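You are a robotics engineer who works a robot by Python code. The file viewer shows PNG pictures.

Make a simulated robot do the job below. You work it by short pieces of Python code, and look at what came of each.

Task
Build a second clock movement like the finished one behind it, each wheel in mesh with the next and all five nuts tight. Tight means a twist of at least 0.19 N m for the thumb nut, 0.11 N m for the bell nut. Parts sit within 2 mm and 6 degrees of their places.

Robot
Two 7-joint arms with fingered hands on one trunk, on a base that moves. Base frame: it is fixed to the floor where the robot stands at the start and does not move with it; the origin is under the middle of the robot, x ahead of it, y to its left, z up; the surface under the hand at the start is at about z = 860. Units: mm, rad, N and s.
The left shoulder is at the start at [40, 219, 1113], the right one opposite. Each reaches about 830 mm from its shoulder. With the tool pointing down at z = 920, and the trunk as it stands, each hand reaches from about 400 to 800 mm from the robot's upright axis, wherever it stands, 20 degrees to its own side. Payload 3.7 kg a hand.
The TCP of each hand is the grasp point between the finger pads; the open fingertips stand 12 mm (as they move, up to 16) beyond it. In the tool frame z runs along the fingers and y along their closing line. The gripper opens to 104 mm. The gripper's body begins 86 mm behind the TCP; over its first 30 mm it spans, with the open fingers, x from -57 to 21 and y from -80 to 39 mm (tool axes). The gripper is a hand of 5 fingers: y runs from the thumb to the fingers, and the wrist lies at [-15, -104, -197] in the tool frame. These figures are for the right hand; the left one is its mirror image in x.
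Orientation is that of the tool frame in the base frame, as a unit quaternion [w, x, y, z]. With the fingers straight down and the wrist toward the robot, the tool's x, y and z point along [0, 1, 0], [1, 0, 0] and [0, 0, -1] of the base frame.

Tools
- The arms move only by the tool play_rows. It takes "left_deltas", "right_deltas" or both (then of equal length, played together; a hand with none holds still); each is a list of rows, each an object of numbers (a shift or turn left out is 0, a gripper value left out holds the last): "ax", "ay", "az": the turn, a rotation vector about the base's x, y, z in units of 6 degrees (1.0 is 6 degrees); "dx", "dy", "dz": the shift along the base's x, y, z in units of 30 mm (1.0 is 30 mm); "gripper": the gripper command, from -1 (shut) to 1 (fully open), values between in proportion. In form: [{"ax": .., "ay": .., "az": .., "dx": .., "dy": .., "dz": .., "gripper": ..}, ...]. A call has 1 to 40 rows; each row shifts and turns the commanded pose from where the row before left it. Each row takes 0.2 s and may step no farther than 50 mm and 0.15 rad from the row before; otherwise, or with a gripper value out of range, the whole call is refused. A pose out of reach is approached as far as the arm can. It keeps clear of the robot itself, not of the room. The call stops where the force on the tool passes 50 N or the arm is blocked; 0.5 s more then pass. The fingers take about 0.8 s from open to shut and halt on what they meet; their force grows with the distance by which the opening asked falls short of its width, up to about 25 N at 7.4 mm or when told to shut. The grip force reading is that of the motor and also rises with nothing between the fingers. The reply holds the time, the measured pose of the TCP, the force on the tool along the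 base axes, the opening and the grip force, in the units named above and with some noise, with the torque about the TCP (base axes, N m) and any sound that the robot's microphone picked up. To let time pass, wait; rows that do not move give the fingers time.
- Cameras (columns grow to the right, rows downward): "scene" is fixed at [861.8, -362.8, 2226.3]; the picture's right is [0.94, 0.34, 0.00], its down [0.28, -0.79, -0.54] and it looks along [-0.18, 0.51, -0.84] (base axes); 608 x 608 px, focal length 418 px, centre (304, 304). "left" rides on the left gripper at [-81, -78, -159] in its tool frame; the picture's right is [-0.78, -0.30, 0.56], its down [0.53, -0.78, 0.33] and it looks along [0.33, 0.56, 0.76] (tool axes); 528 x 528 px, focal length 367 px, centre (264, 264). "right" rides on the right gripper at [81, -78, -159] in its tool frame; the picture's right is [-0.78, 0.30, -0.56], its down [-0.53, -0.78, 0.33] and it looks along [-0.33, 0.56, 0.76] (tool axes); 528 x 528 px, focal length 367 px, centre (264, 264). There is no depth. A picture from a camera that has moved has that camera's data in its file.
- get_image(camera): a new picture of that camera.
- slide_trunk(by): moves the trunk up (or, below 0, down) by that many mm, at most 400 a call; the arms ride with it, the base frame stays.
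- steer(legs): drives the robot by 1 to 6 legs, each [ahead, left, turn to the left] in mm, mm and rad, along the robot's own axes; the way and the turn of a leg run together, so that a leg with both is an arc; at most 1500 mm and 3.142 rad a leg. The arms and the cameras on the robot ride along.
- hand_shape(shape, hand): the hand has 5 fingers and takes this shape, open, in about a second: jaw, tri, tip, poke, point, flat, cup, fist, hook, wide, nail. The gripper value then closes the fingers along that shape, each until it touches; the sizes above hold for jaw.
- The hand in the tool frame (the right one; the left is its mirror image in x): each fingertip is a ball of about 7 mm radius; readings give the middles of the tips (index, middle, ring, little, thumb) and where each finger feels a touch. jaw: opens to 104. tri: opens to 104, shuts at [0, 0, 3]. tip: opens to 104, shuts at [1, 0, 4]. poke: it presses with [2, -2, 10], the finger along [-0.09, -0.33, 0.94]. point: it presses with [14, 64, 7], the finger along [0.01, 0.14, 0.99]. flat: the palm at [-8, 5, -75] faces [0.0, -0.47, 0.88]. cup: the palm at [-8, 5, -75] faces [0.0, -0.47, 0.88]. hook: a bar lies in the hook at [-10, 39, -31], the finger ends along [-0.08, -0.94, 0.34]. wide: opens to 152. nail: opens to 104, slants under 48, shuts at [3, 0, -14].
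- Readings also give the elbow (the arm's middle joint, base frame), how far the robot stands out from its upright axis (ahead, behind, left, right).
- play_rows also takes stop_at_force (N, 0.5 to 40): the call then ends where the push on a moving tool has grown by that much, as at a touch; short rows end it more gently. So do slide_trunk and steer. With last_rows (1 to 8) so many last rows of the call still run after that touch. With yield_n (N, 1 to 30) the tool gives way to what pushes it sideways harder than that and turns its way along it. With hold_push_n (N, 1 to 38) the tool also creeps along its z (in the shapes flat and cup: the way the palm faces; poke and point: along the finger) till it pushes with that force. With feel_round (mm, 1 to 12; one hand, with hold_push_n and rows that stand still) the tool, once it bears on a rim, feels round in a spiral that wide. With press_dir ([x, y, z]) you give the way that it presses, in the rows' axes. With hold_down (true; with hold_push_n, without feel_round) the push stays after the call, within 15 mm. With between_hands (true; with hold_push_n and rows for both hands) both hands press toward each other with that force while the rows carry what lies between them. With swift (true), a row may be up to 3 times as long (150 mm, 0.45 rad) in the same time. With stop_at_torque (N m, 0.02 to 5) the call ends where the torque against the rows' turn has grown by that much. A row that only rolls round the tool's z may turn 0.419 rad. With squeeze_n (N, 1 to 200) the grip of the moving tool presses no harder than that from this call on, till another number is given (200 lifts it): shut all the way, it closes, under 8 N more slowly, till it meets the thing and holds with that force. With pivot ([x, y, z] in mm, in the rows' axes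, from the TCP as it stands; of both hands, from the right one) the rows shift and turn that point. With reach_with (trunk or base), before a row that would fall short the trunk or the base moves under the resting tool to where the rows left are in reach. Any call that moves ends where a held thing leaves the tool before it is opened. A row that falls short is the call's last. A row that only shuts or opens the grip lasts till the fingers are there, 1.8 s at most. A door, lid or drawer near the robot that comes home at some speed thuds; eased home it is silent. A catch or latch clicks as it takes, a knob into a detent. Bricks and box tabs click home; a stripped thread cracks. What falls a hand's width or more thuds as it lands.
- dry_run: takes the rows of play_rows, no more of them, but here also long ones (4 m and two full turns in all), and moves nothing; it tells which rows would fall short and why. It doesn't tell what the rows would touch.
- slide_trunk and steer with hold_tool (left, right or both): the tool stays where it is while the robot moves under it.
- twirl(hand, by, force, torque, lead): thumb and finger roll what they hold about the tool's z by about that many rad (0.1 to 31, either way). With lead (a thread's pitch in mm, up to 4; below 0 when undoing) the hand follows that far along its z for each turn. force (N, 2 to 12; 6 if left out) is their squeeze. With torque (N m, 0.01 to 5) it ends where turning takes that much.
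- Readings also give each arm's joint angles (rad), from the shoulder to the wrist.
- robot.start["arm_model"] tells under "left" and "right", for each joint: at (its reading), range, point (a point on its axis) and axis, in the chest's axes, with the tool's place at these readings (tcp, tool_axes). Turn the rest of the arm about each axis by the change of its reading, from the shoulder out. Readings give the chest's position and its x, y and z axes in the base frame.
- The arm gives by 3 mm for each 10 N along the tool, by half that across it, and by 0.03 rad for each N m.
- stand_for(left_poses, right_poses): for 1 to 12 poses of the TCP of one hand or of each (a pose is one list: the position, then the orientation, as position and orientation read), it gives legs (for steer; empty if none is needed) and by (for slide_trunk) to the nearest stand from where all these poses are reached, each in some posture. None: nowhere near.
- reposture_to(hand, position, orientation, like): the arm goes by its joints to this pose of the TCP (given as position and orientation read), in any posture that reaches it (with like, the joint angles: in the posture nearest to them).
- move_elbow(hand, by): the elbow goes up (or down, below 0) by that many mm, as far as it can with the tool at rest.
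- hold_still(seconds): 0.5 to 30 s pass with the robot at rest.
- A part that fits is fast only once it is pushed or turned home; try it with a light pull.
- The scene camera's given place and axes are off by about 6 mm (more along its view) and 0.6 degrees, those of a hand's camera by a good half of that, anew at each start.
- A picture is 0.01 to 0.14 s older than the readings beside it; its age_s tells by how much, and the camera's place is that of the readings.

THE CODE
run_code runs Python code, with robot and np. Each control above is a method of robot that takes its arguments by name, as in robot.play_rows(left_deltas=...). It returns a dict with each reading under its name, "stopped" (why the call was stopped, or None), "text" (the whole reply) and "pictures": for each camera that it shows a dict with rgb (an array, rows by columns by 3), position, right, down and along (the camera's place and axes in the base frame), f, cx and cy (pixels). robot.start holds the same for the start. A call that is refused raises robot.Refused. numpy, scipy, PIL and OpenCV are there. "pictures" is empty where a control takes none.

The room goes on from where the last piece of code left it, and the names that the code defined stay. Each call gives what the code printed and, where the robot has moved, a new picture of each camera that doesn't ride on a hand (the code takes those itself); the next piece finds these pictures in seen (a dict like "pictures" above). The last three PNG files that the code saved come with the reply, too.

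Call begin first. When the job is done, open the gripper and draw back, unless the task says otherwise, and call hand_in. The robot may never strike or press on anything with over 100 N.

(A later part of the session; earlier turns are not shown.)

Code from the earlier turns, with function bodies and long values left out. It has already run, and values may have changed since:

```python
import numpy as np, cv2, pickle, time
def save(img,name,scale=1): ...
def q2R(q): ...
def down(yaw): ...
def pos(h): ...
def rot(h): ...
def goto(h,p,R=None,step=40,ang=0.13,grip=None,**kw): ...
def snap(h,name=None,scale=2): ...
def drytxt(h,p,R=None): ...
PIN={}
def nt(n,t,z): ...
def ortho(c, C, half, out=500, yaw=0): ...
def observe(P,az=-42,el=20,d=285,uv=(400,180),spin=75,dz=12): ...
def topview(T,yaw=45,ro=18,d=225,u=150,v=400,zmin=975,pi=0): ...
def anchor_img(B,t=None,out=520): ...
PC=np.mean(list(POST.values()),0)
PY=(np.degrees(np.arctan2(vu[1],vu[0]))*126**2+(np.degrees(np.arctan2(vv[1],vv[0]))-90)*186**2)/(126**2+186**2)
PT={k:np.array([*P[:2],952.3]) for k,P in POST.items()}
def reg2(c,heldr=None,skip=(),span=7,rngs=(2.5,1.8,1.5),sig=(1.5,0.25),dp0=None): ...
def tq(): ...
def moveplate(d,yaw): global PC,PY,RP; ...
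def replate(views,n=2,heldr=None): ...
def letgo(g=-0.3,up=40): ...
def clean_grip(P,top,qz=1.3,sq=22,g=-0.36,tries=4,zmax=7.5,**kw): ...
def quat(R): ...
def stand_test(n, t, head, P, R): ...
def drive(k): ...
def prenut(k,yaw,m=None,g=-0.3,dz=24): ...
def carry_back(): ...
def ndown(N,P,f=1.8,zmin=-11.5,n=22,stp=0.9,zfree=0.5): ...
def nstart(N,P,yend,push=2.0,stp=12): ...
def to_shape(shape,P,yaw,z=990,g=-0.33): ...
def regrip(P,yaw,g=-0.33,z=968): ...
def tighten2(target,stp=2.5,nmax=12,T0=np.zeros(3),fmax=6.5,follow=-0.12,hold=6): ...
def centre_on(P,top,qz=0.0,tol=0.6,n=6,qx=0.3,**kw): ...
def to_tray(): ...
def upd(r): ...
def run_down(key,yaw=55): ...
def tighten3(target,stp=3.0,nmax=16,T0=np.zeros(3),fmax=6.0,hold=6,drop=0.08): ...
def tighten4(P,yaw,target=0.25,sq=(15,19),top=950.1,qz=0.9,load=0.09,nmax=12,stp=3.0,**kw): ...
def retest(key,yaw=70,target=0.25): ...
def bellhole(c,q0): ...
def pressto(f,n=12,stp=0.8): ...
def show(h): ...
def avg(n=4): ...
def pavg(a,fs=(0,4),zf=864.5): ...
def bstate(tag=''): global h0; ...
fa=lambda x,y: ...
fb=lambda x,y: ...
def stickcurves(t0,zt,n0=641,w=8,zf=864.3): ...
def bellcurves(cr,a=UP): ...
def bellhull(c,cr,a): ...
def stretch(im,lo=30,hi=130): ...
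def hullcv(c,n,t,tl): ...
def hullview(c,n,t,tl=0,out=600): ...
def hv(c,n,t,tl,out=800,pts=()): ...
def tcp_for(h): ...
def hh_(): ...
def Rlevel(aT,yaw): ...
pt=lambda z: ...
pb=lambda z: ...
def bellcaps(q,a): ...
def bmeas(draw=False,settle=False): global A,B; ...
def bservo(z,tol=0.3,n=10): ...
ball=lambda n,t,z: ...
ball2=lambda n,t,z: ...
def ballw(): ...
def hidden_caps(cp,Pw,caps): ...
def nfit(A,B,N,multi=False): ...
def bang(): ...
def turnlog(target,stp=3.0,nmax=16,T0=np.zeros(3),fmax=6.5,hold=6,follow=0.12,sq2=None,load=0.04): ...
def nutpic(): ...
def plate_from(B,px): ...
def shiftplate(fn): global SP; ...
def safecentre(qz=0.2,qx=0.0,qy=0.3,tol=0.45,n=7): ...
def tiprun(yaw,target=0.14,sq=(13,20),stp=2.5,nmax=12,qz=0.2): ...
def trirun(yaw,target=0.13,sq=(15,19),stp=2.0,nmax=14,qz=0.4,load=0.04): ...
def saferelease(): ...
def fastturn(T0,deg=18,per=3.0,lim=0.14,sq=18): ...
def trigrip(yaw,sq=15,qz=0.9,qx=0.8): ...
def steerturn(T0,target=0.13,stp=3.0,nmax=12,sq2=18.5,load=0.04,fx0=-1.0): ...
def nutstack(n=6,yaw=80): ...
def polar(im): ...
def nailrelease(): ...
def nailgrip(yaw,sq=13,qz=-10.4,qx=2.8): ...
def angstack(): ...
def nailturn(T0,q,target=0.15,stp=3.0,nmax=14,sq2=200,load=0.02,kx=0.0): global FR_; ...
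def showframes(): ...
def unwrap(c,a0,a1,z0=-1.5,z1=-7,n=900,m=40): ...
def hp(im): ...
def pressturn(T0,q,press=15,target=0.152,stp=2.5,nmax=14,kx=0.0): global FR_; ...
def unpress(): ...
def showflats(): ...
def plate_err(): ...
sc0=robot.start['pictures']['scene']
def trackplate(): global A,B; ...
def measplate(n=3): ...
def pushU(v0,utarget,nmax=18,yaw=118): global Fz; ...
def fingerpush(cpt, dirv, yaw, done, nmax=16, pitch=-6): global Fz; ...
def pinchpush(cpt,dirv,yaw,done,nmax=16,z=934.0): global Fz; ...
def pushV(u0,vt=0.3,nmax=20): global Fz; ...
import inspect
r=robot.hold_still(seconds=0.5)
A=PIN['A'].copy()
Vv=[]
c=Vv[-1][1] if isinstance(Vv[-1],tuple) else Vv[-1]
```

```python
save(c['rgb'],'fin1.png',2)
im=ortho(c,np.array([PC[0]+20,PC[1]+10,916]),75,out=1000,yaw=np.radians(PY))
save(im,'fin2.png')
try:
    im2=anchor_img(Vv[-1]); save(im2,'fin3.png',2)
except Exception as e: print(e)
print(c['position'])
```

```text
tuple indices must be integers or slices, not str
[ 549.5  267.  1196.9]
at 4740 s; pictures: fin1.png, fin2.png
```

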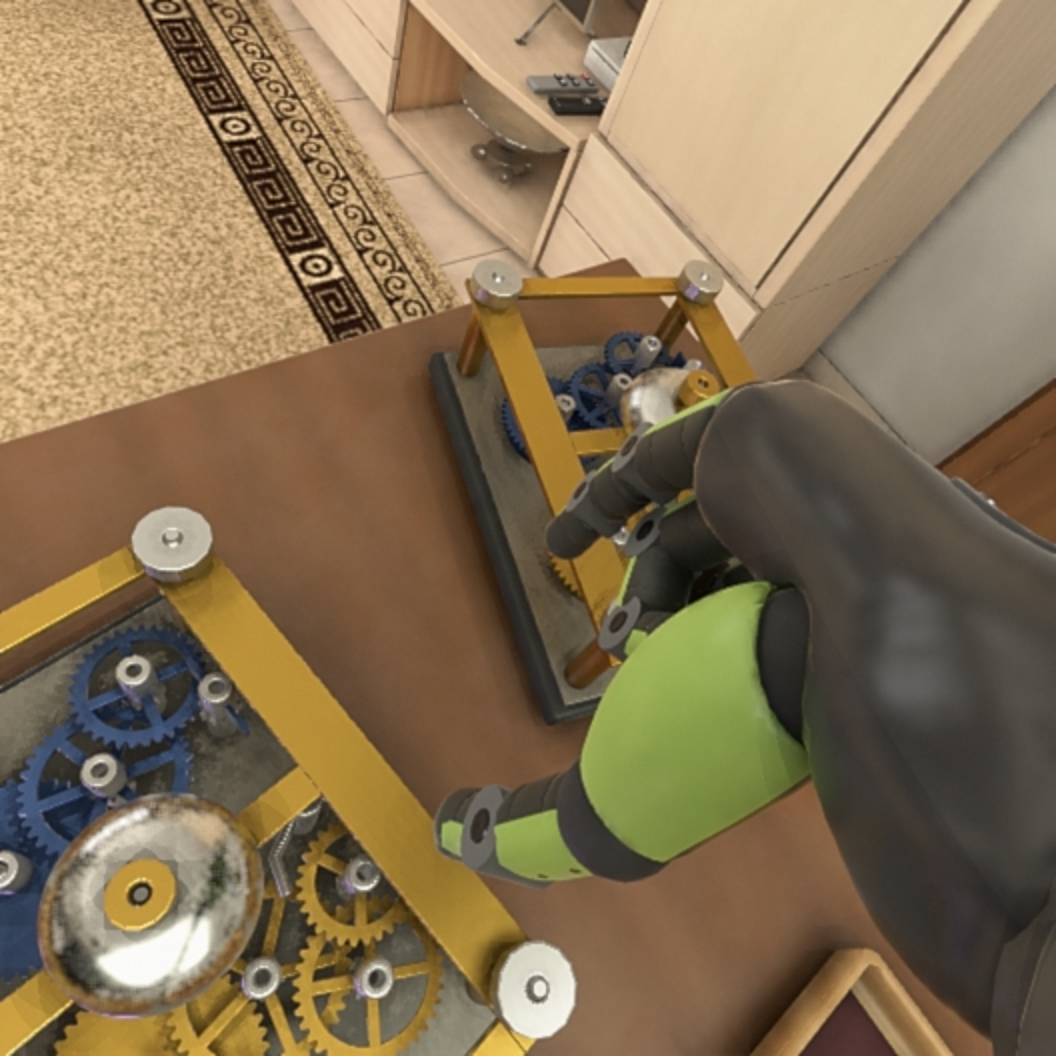

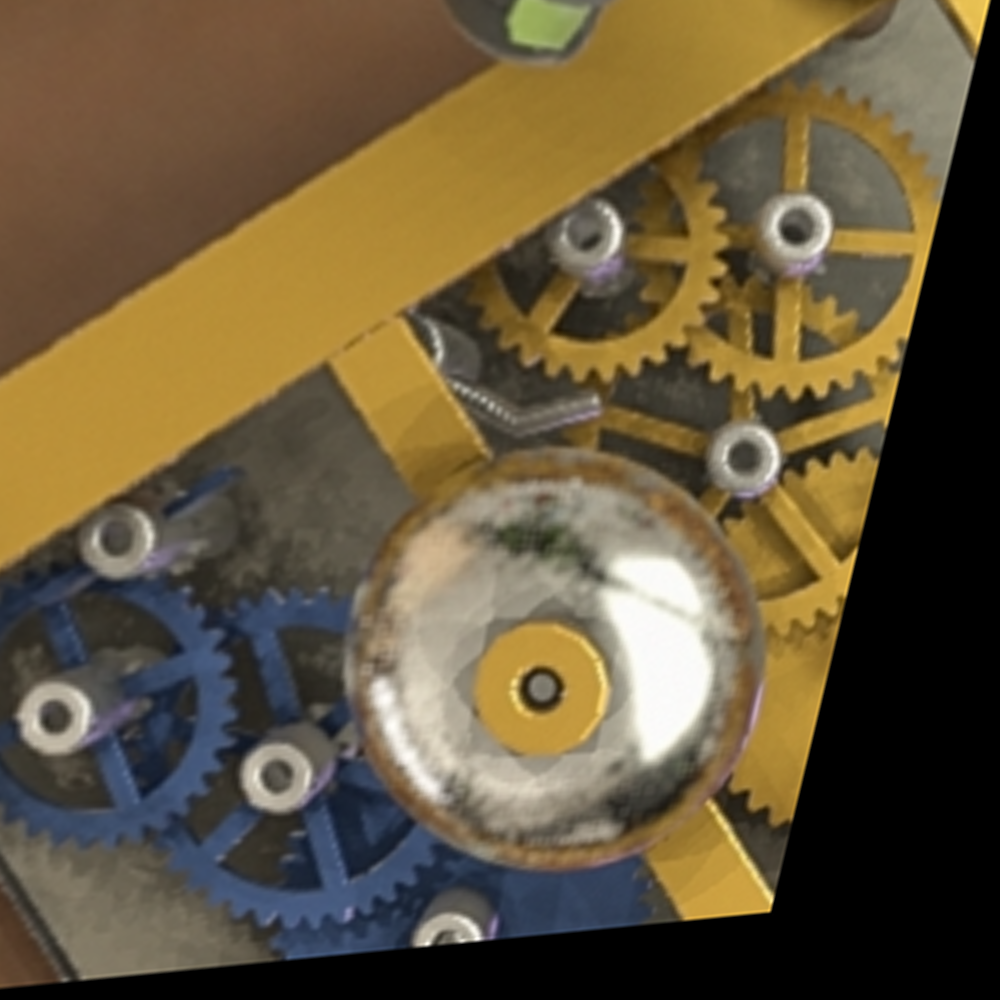

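```python
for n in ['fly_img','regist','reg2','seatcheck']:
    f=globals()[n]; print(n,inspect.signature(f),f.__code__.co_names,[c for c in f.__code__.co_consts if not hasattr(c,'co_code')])
print('dA',globals().get('dA'), 'PY',PY)
try:
    t=reg2(c)
    print(t)
except Exception as e: print('reg2',e)
try:
    im2=anchor_img(c,t=np.zeros(3)); save(im2,'fin3.png',2)
except Exception as e: print(e)
```

```text
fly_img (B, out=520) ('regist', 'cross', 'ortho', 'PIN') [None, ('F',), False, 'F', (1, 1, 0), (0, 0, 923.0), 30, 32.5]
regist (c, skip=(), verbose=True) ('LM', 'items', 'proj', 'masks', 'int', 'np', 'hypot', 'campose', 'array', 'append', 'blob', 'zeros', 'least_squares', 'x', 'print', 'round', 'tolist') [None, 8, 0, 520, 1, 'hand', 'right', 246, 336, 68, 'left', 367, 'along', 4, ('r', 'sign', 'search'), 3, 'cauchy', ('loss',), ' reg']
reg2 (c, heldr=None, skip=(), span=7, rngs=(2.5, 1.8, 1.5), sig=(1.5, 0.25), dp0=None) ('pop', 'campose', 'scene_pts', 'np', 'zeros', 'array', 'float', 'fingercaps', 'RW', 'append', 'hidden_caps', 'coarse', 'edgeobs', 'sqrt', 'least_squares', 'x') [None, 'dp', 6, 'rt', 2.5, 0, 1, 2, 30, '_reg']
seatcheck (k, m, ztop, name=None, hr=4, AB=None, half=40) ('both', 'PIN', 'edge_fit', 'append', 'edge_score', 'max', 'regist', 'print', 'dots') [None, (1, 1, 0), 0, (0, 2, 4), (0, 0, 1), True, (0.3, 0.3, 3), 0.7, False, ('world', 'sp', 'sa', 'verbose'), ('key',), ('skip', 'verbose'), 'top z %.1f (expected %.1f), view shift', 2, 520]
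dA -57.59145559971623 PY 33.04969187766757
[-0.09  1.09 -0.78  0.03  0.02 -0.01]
at 4740 s; pictures: fin3.png
```

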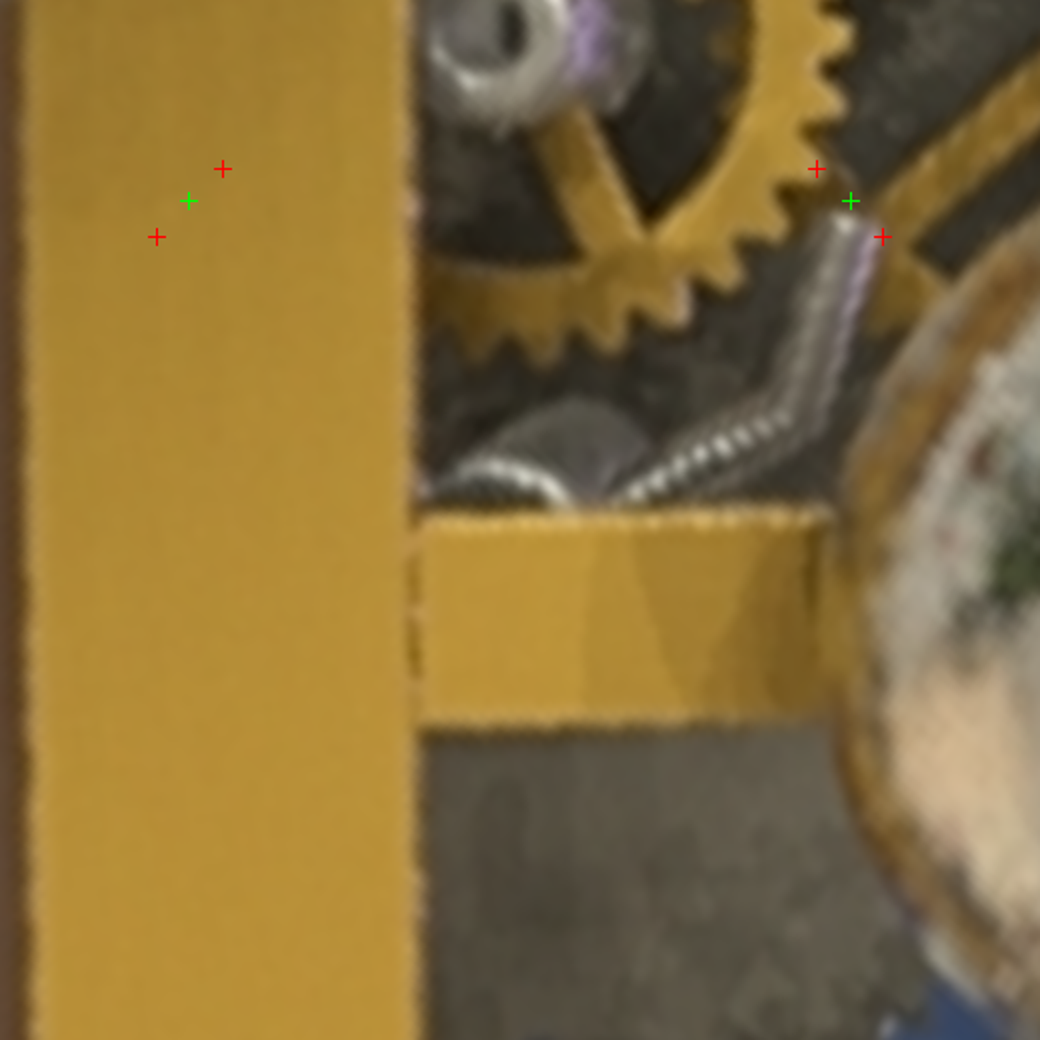

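```python
im=ortho(c,PIN['F']*np.array([1,1,0])+np.array([0,0,923.0]),30,out=700,yaw=PY)
save(im,'fin4.png')
p=np.array([520,230,1075.])
print(drytxt('right',p,down(45)))
goto('right',p,down(45),step=20,ang=0.1)
print(pos('right'))
try:
    observe(np.array([PC[0],PC[1],950.]),az=-42,el=20,d=330)
    cl=snap('left','fin5.png',2)
except Exception as e: print('obs',e)
```

```text
every row is in reach
[ 521.6  228.3 1073.7]
observer [ 617.  202. 1055.] minz 1023 posts 122 axis 126 every row is in reach
goto off [ 2.46 -1.03  2.15] 0.36108783823989343
at 4744 s; pictures: scene, fin4.png, fin5.png
```

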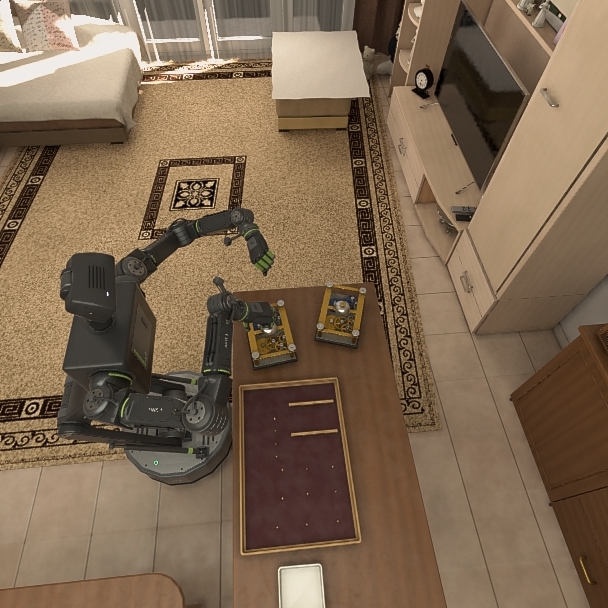

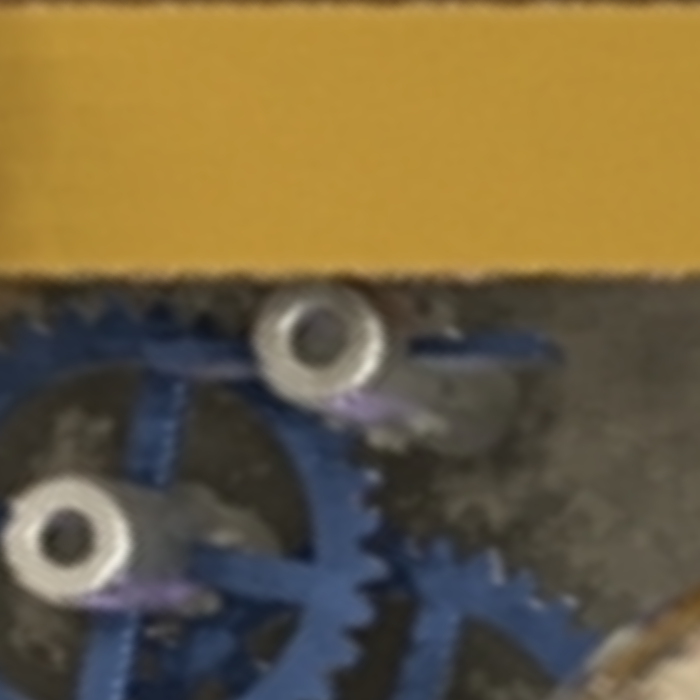

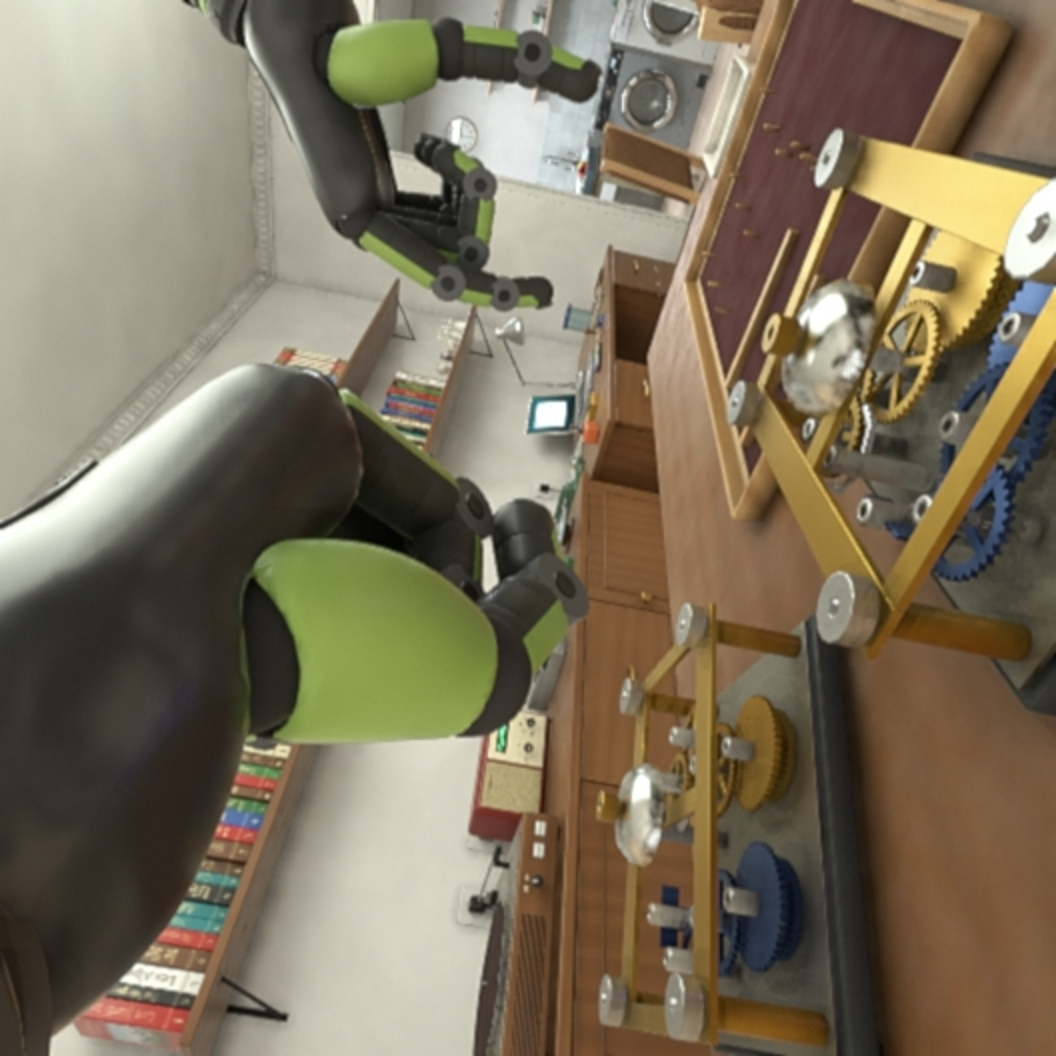

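```python
pl=np.array([218.3,521.5,1099.6]); Rl=q2R([0.23,0.852,0.186,0.431])
print(drytxt('left',pl,Rl))
goto('left',pl,Rl,step=25,ang=0.1)
pr=nt(480,-280,1100); print(pr)
for yw in (10,0,25):
    tx=drytxt('right',pr,down(yw)); print(yw,tx)
    if tx.startswith('every'):
        goto('right',pr,down(yw),step=25,ang=0.1); break
print(pos('left'),pos('right'))
```

```text
every row is in reach
goto off [-3.2  2.7 -3.1] 0.42440342942813136
[ 553.36  -50.91 1100.  ]
10 every row is in reach
goto off [-2.66 -2.99  0.3 ] 0.227399340364608
[ 215.3  523.2 1096.4] [ 550.7  -53.9 1100.3]
at 4750 s; pictures: scene
```

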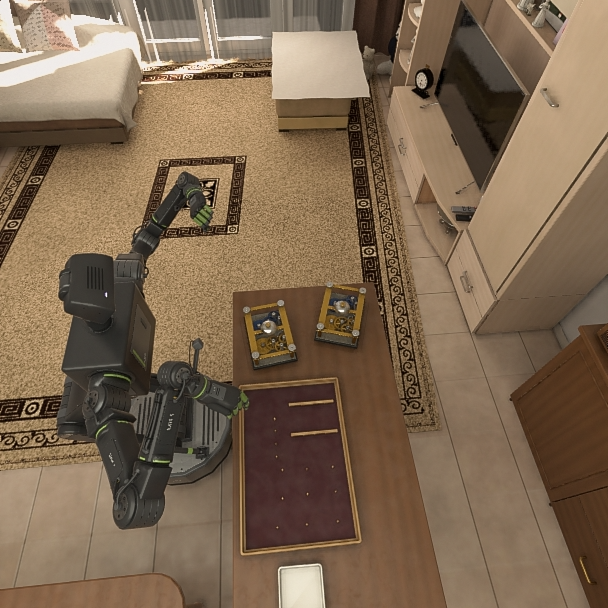

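```python
r=robot.hand_shape(shape='jaw',hand='right'); print(r['stopped'])
r=robot.hand_shape(shape='jaw',hand='left'); print(r['stopped'])
r=robot.hold_still(seconds=1.0); print(r['text'])
s=robot.get_image(camera='scene')['pictures']['scene']['rgb']
a=sc0['rgb'] if isinstance(sc0,dict) else sc0
import cv2
box=(slice(270,608),slice(215,415))
im=np.hstack([cv2.resize(np.asarray(a)[box],None,fx=3,fy=3,interpolation=cv2.INTER_CUBIC),cv2.resize(np.asarray(s)[box],None,fx=3,fy=3,interpolation=cv2.INTER_CUBIC)])
save(im,'fin6.png')
```

```text
None
None
time: 4753.0
left_position: [215.5, 523.4, 1096.2]
left_orientation: [0.23, 0.852, 0.187, 0.431]
left_ft_force: [-0.7, 0.6, 0.2]
left_mean force: [-0.11, 0.08, 0.35]
left_ft_torque: [0.01, 0.01, 0.04]
left_finger_gap: 101.3
left_finger_force: 0.1
left_shape: jaw
left_fingertips: [[-7.0, 58.1, 3.1], [11.1, 59.4, 3.9], [27.3, 58.9, 0.9], [43.4, 57.4, -19.4], [-0.2, -58.4, 1.8]]
left_joint angles: [-0.161, 1.005, 0.963, 1.658, 2.499, -1.703, -1.587]
left_elbow: [-87.5, 483.0, 962.4]
right_position: [552.1, -52.1, 1099.7]
right_orientation: [0.0, 0.642, 0.767, -0.001]
right_ft_force: [0.4, -0.2, 0.6]
right_mean force: [0.08, -0.25, -0.1]
right_ft_torque: [0.01, 0.0, 0.01]
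right_finger_gap: 97.3
right_finger_force: 0.1
right_shape: jaw
right_fingertips: [[7.1, 58.9, 3.1], [-11.1, 59.2, 4.0], [-28.0, 60.5, 0.2], [-43.1, 56.3, -18.0], [0.1, -59.1, 2.3]]
right_joint angles: [2.101, 1.086, -1.407, 2.281, 1.518, -1.817, 1.386]
right_elbow: [477.6, -341.9, 1205.3]
trunk travel left (down, up): [-356.0, 116.0]
robot x, y, heading: [104.7, 20.8, 0.445]
stands out: [446.0, 372.0, 653.0, 576.0]
chest position: [109.9, 7.7, 1118.4]
chest axes: [[0.9035, 0.4287, -0.0002], [-0.4286, 0.9033, 0.0172], [0.0075, -0.0155, 0.9999]]
at 4753 s; pictures: scene, fin6.png
```

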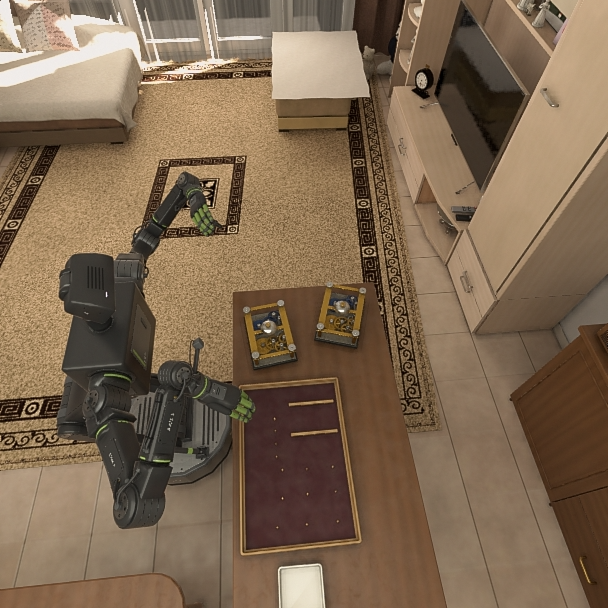

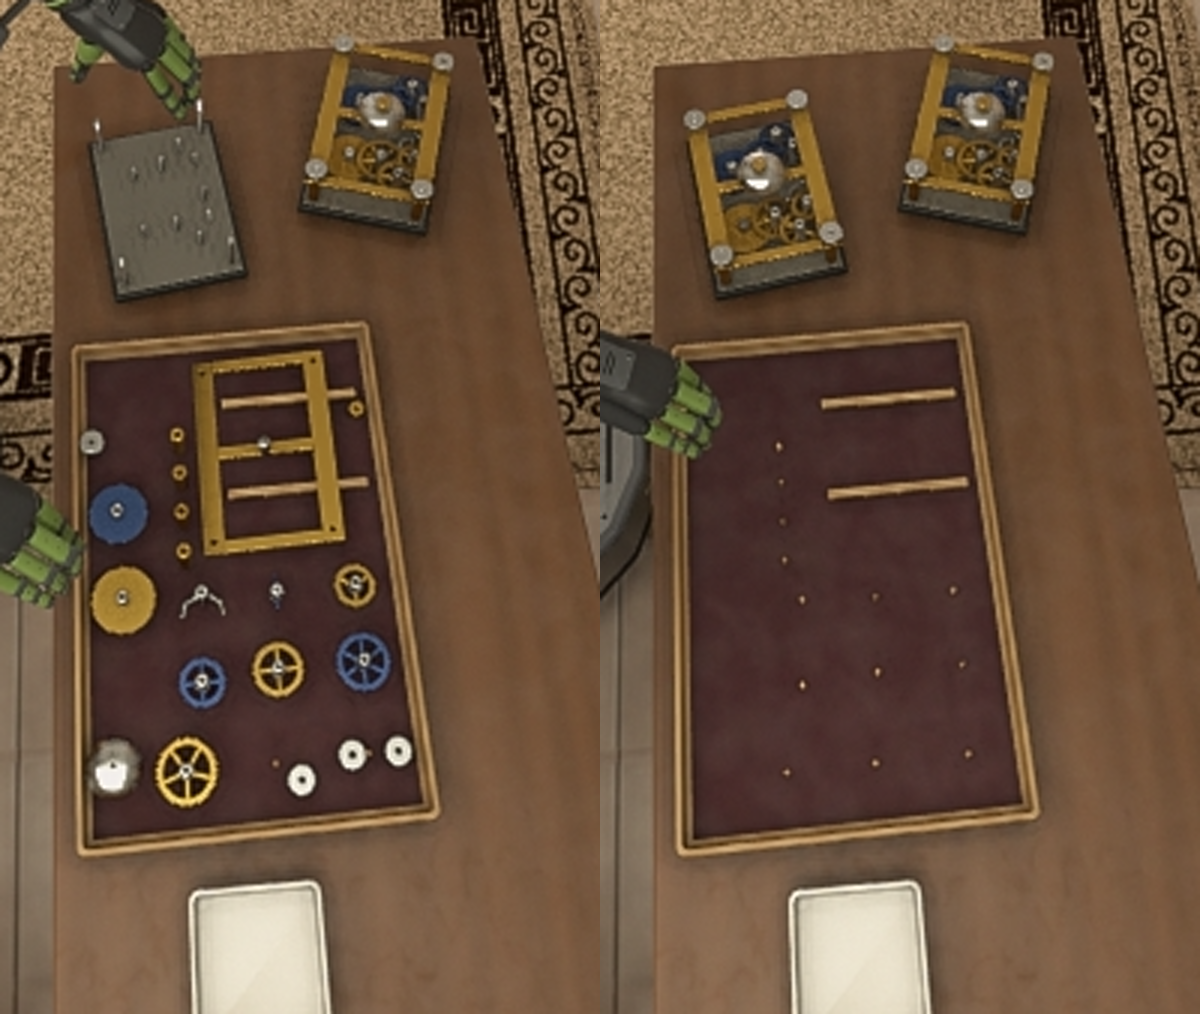

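Request:
hand_in()

```text
Handed in.
```

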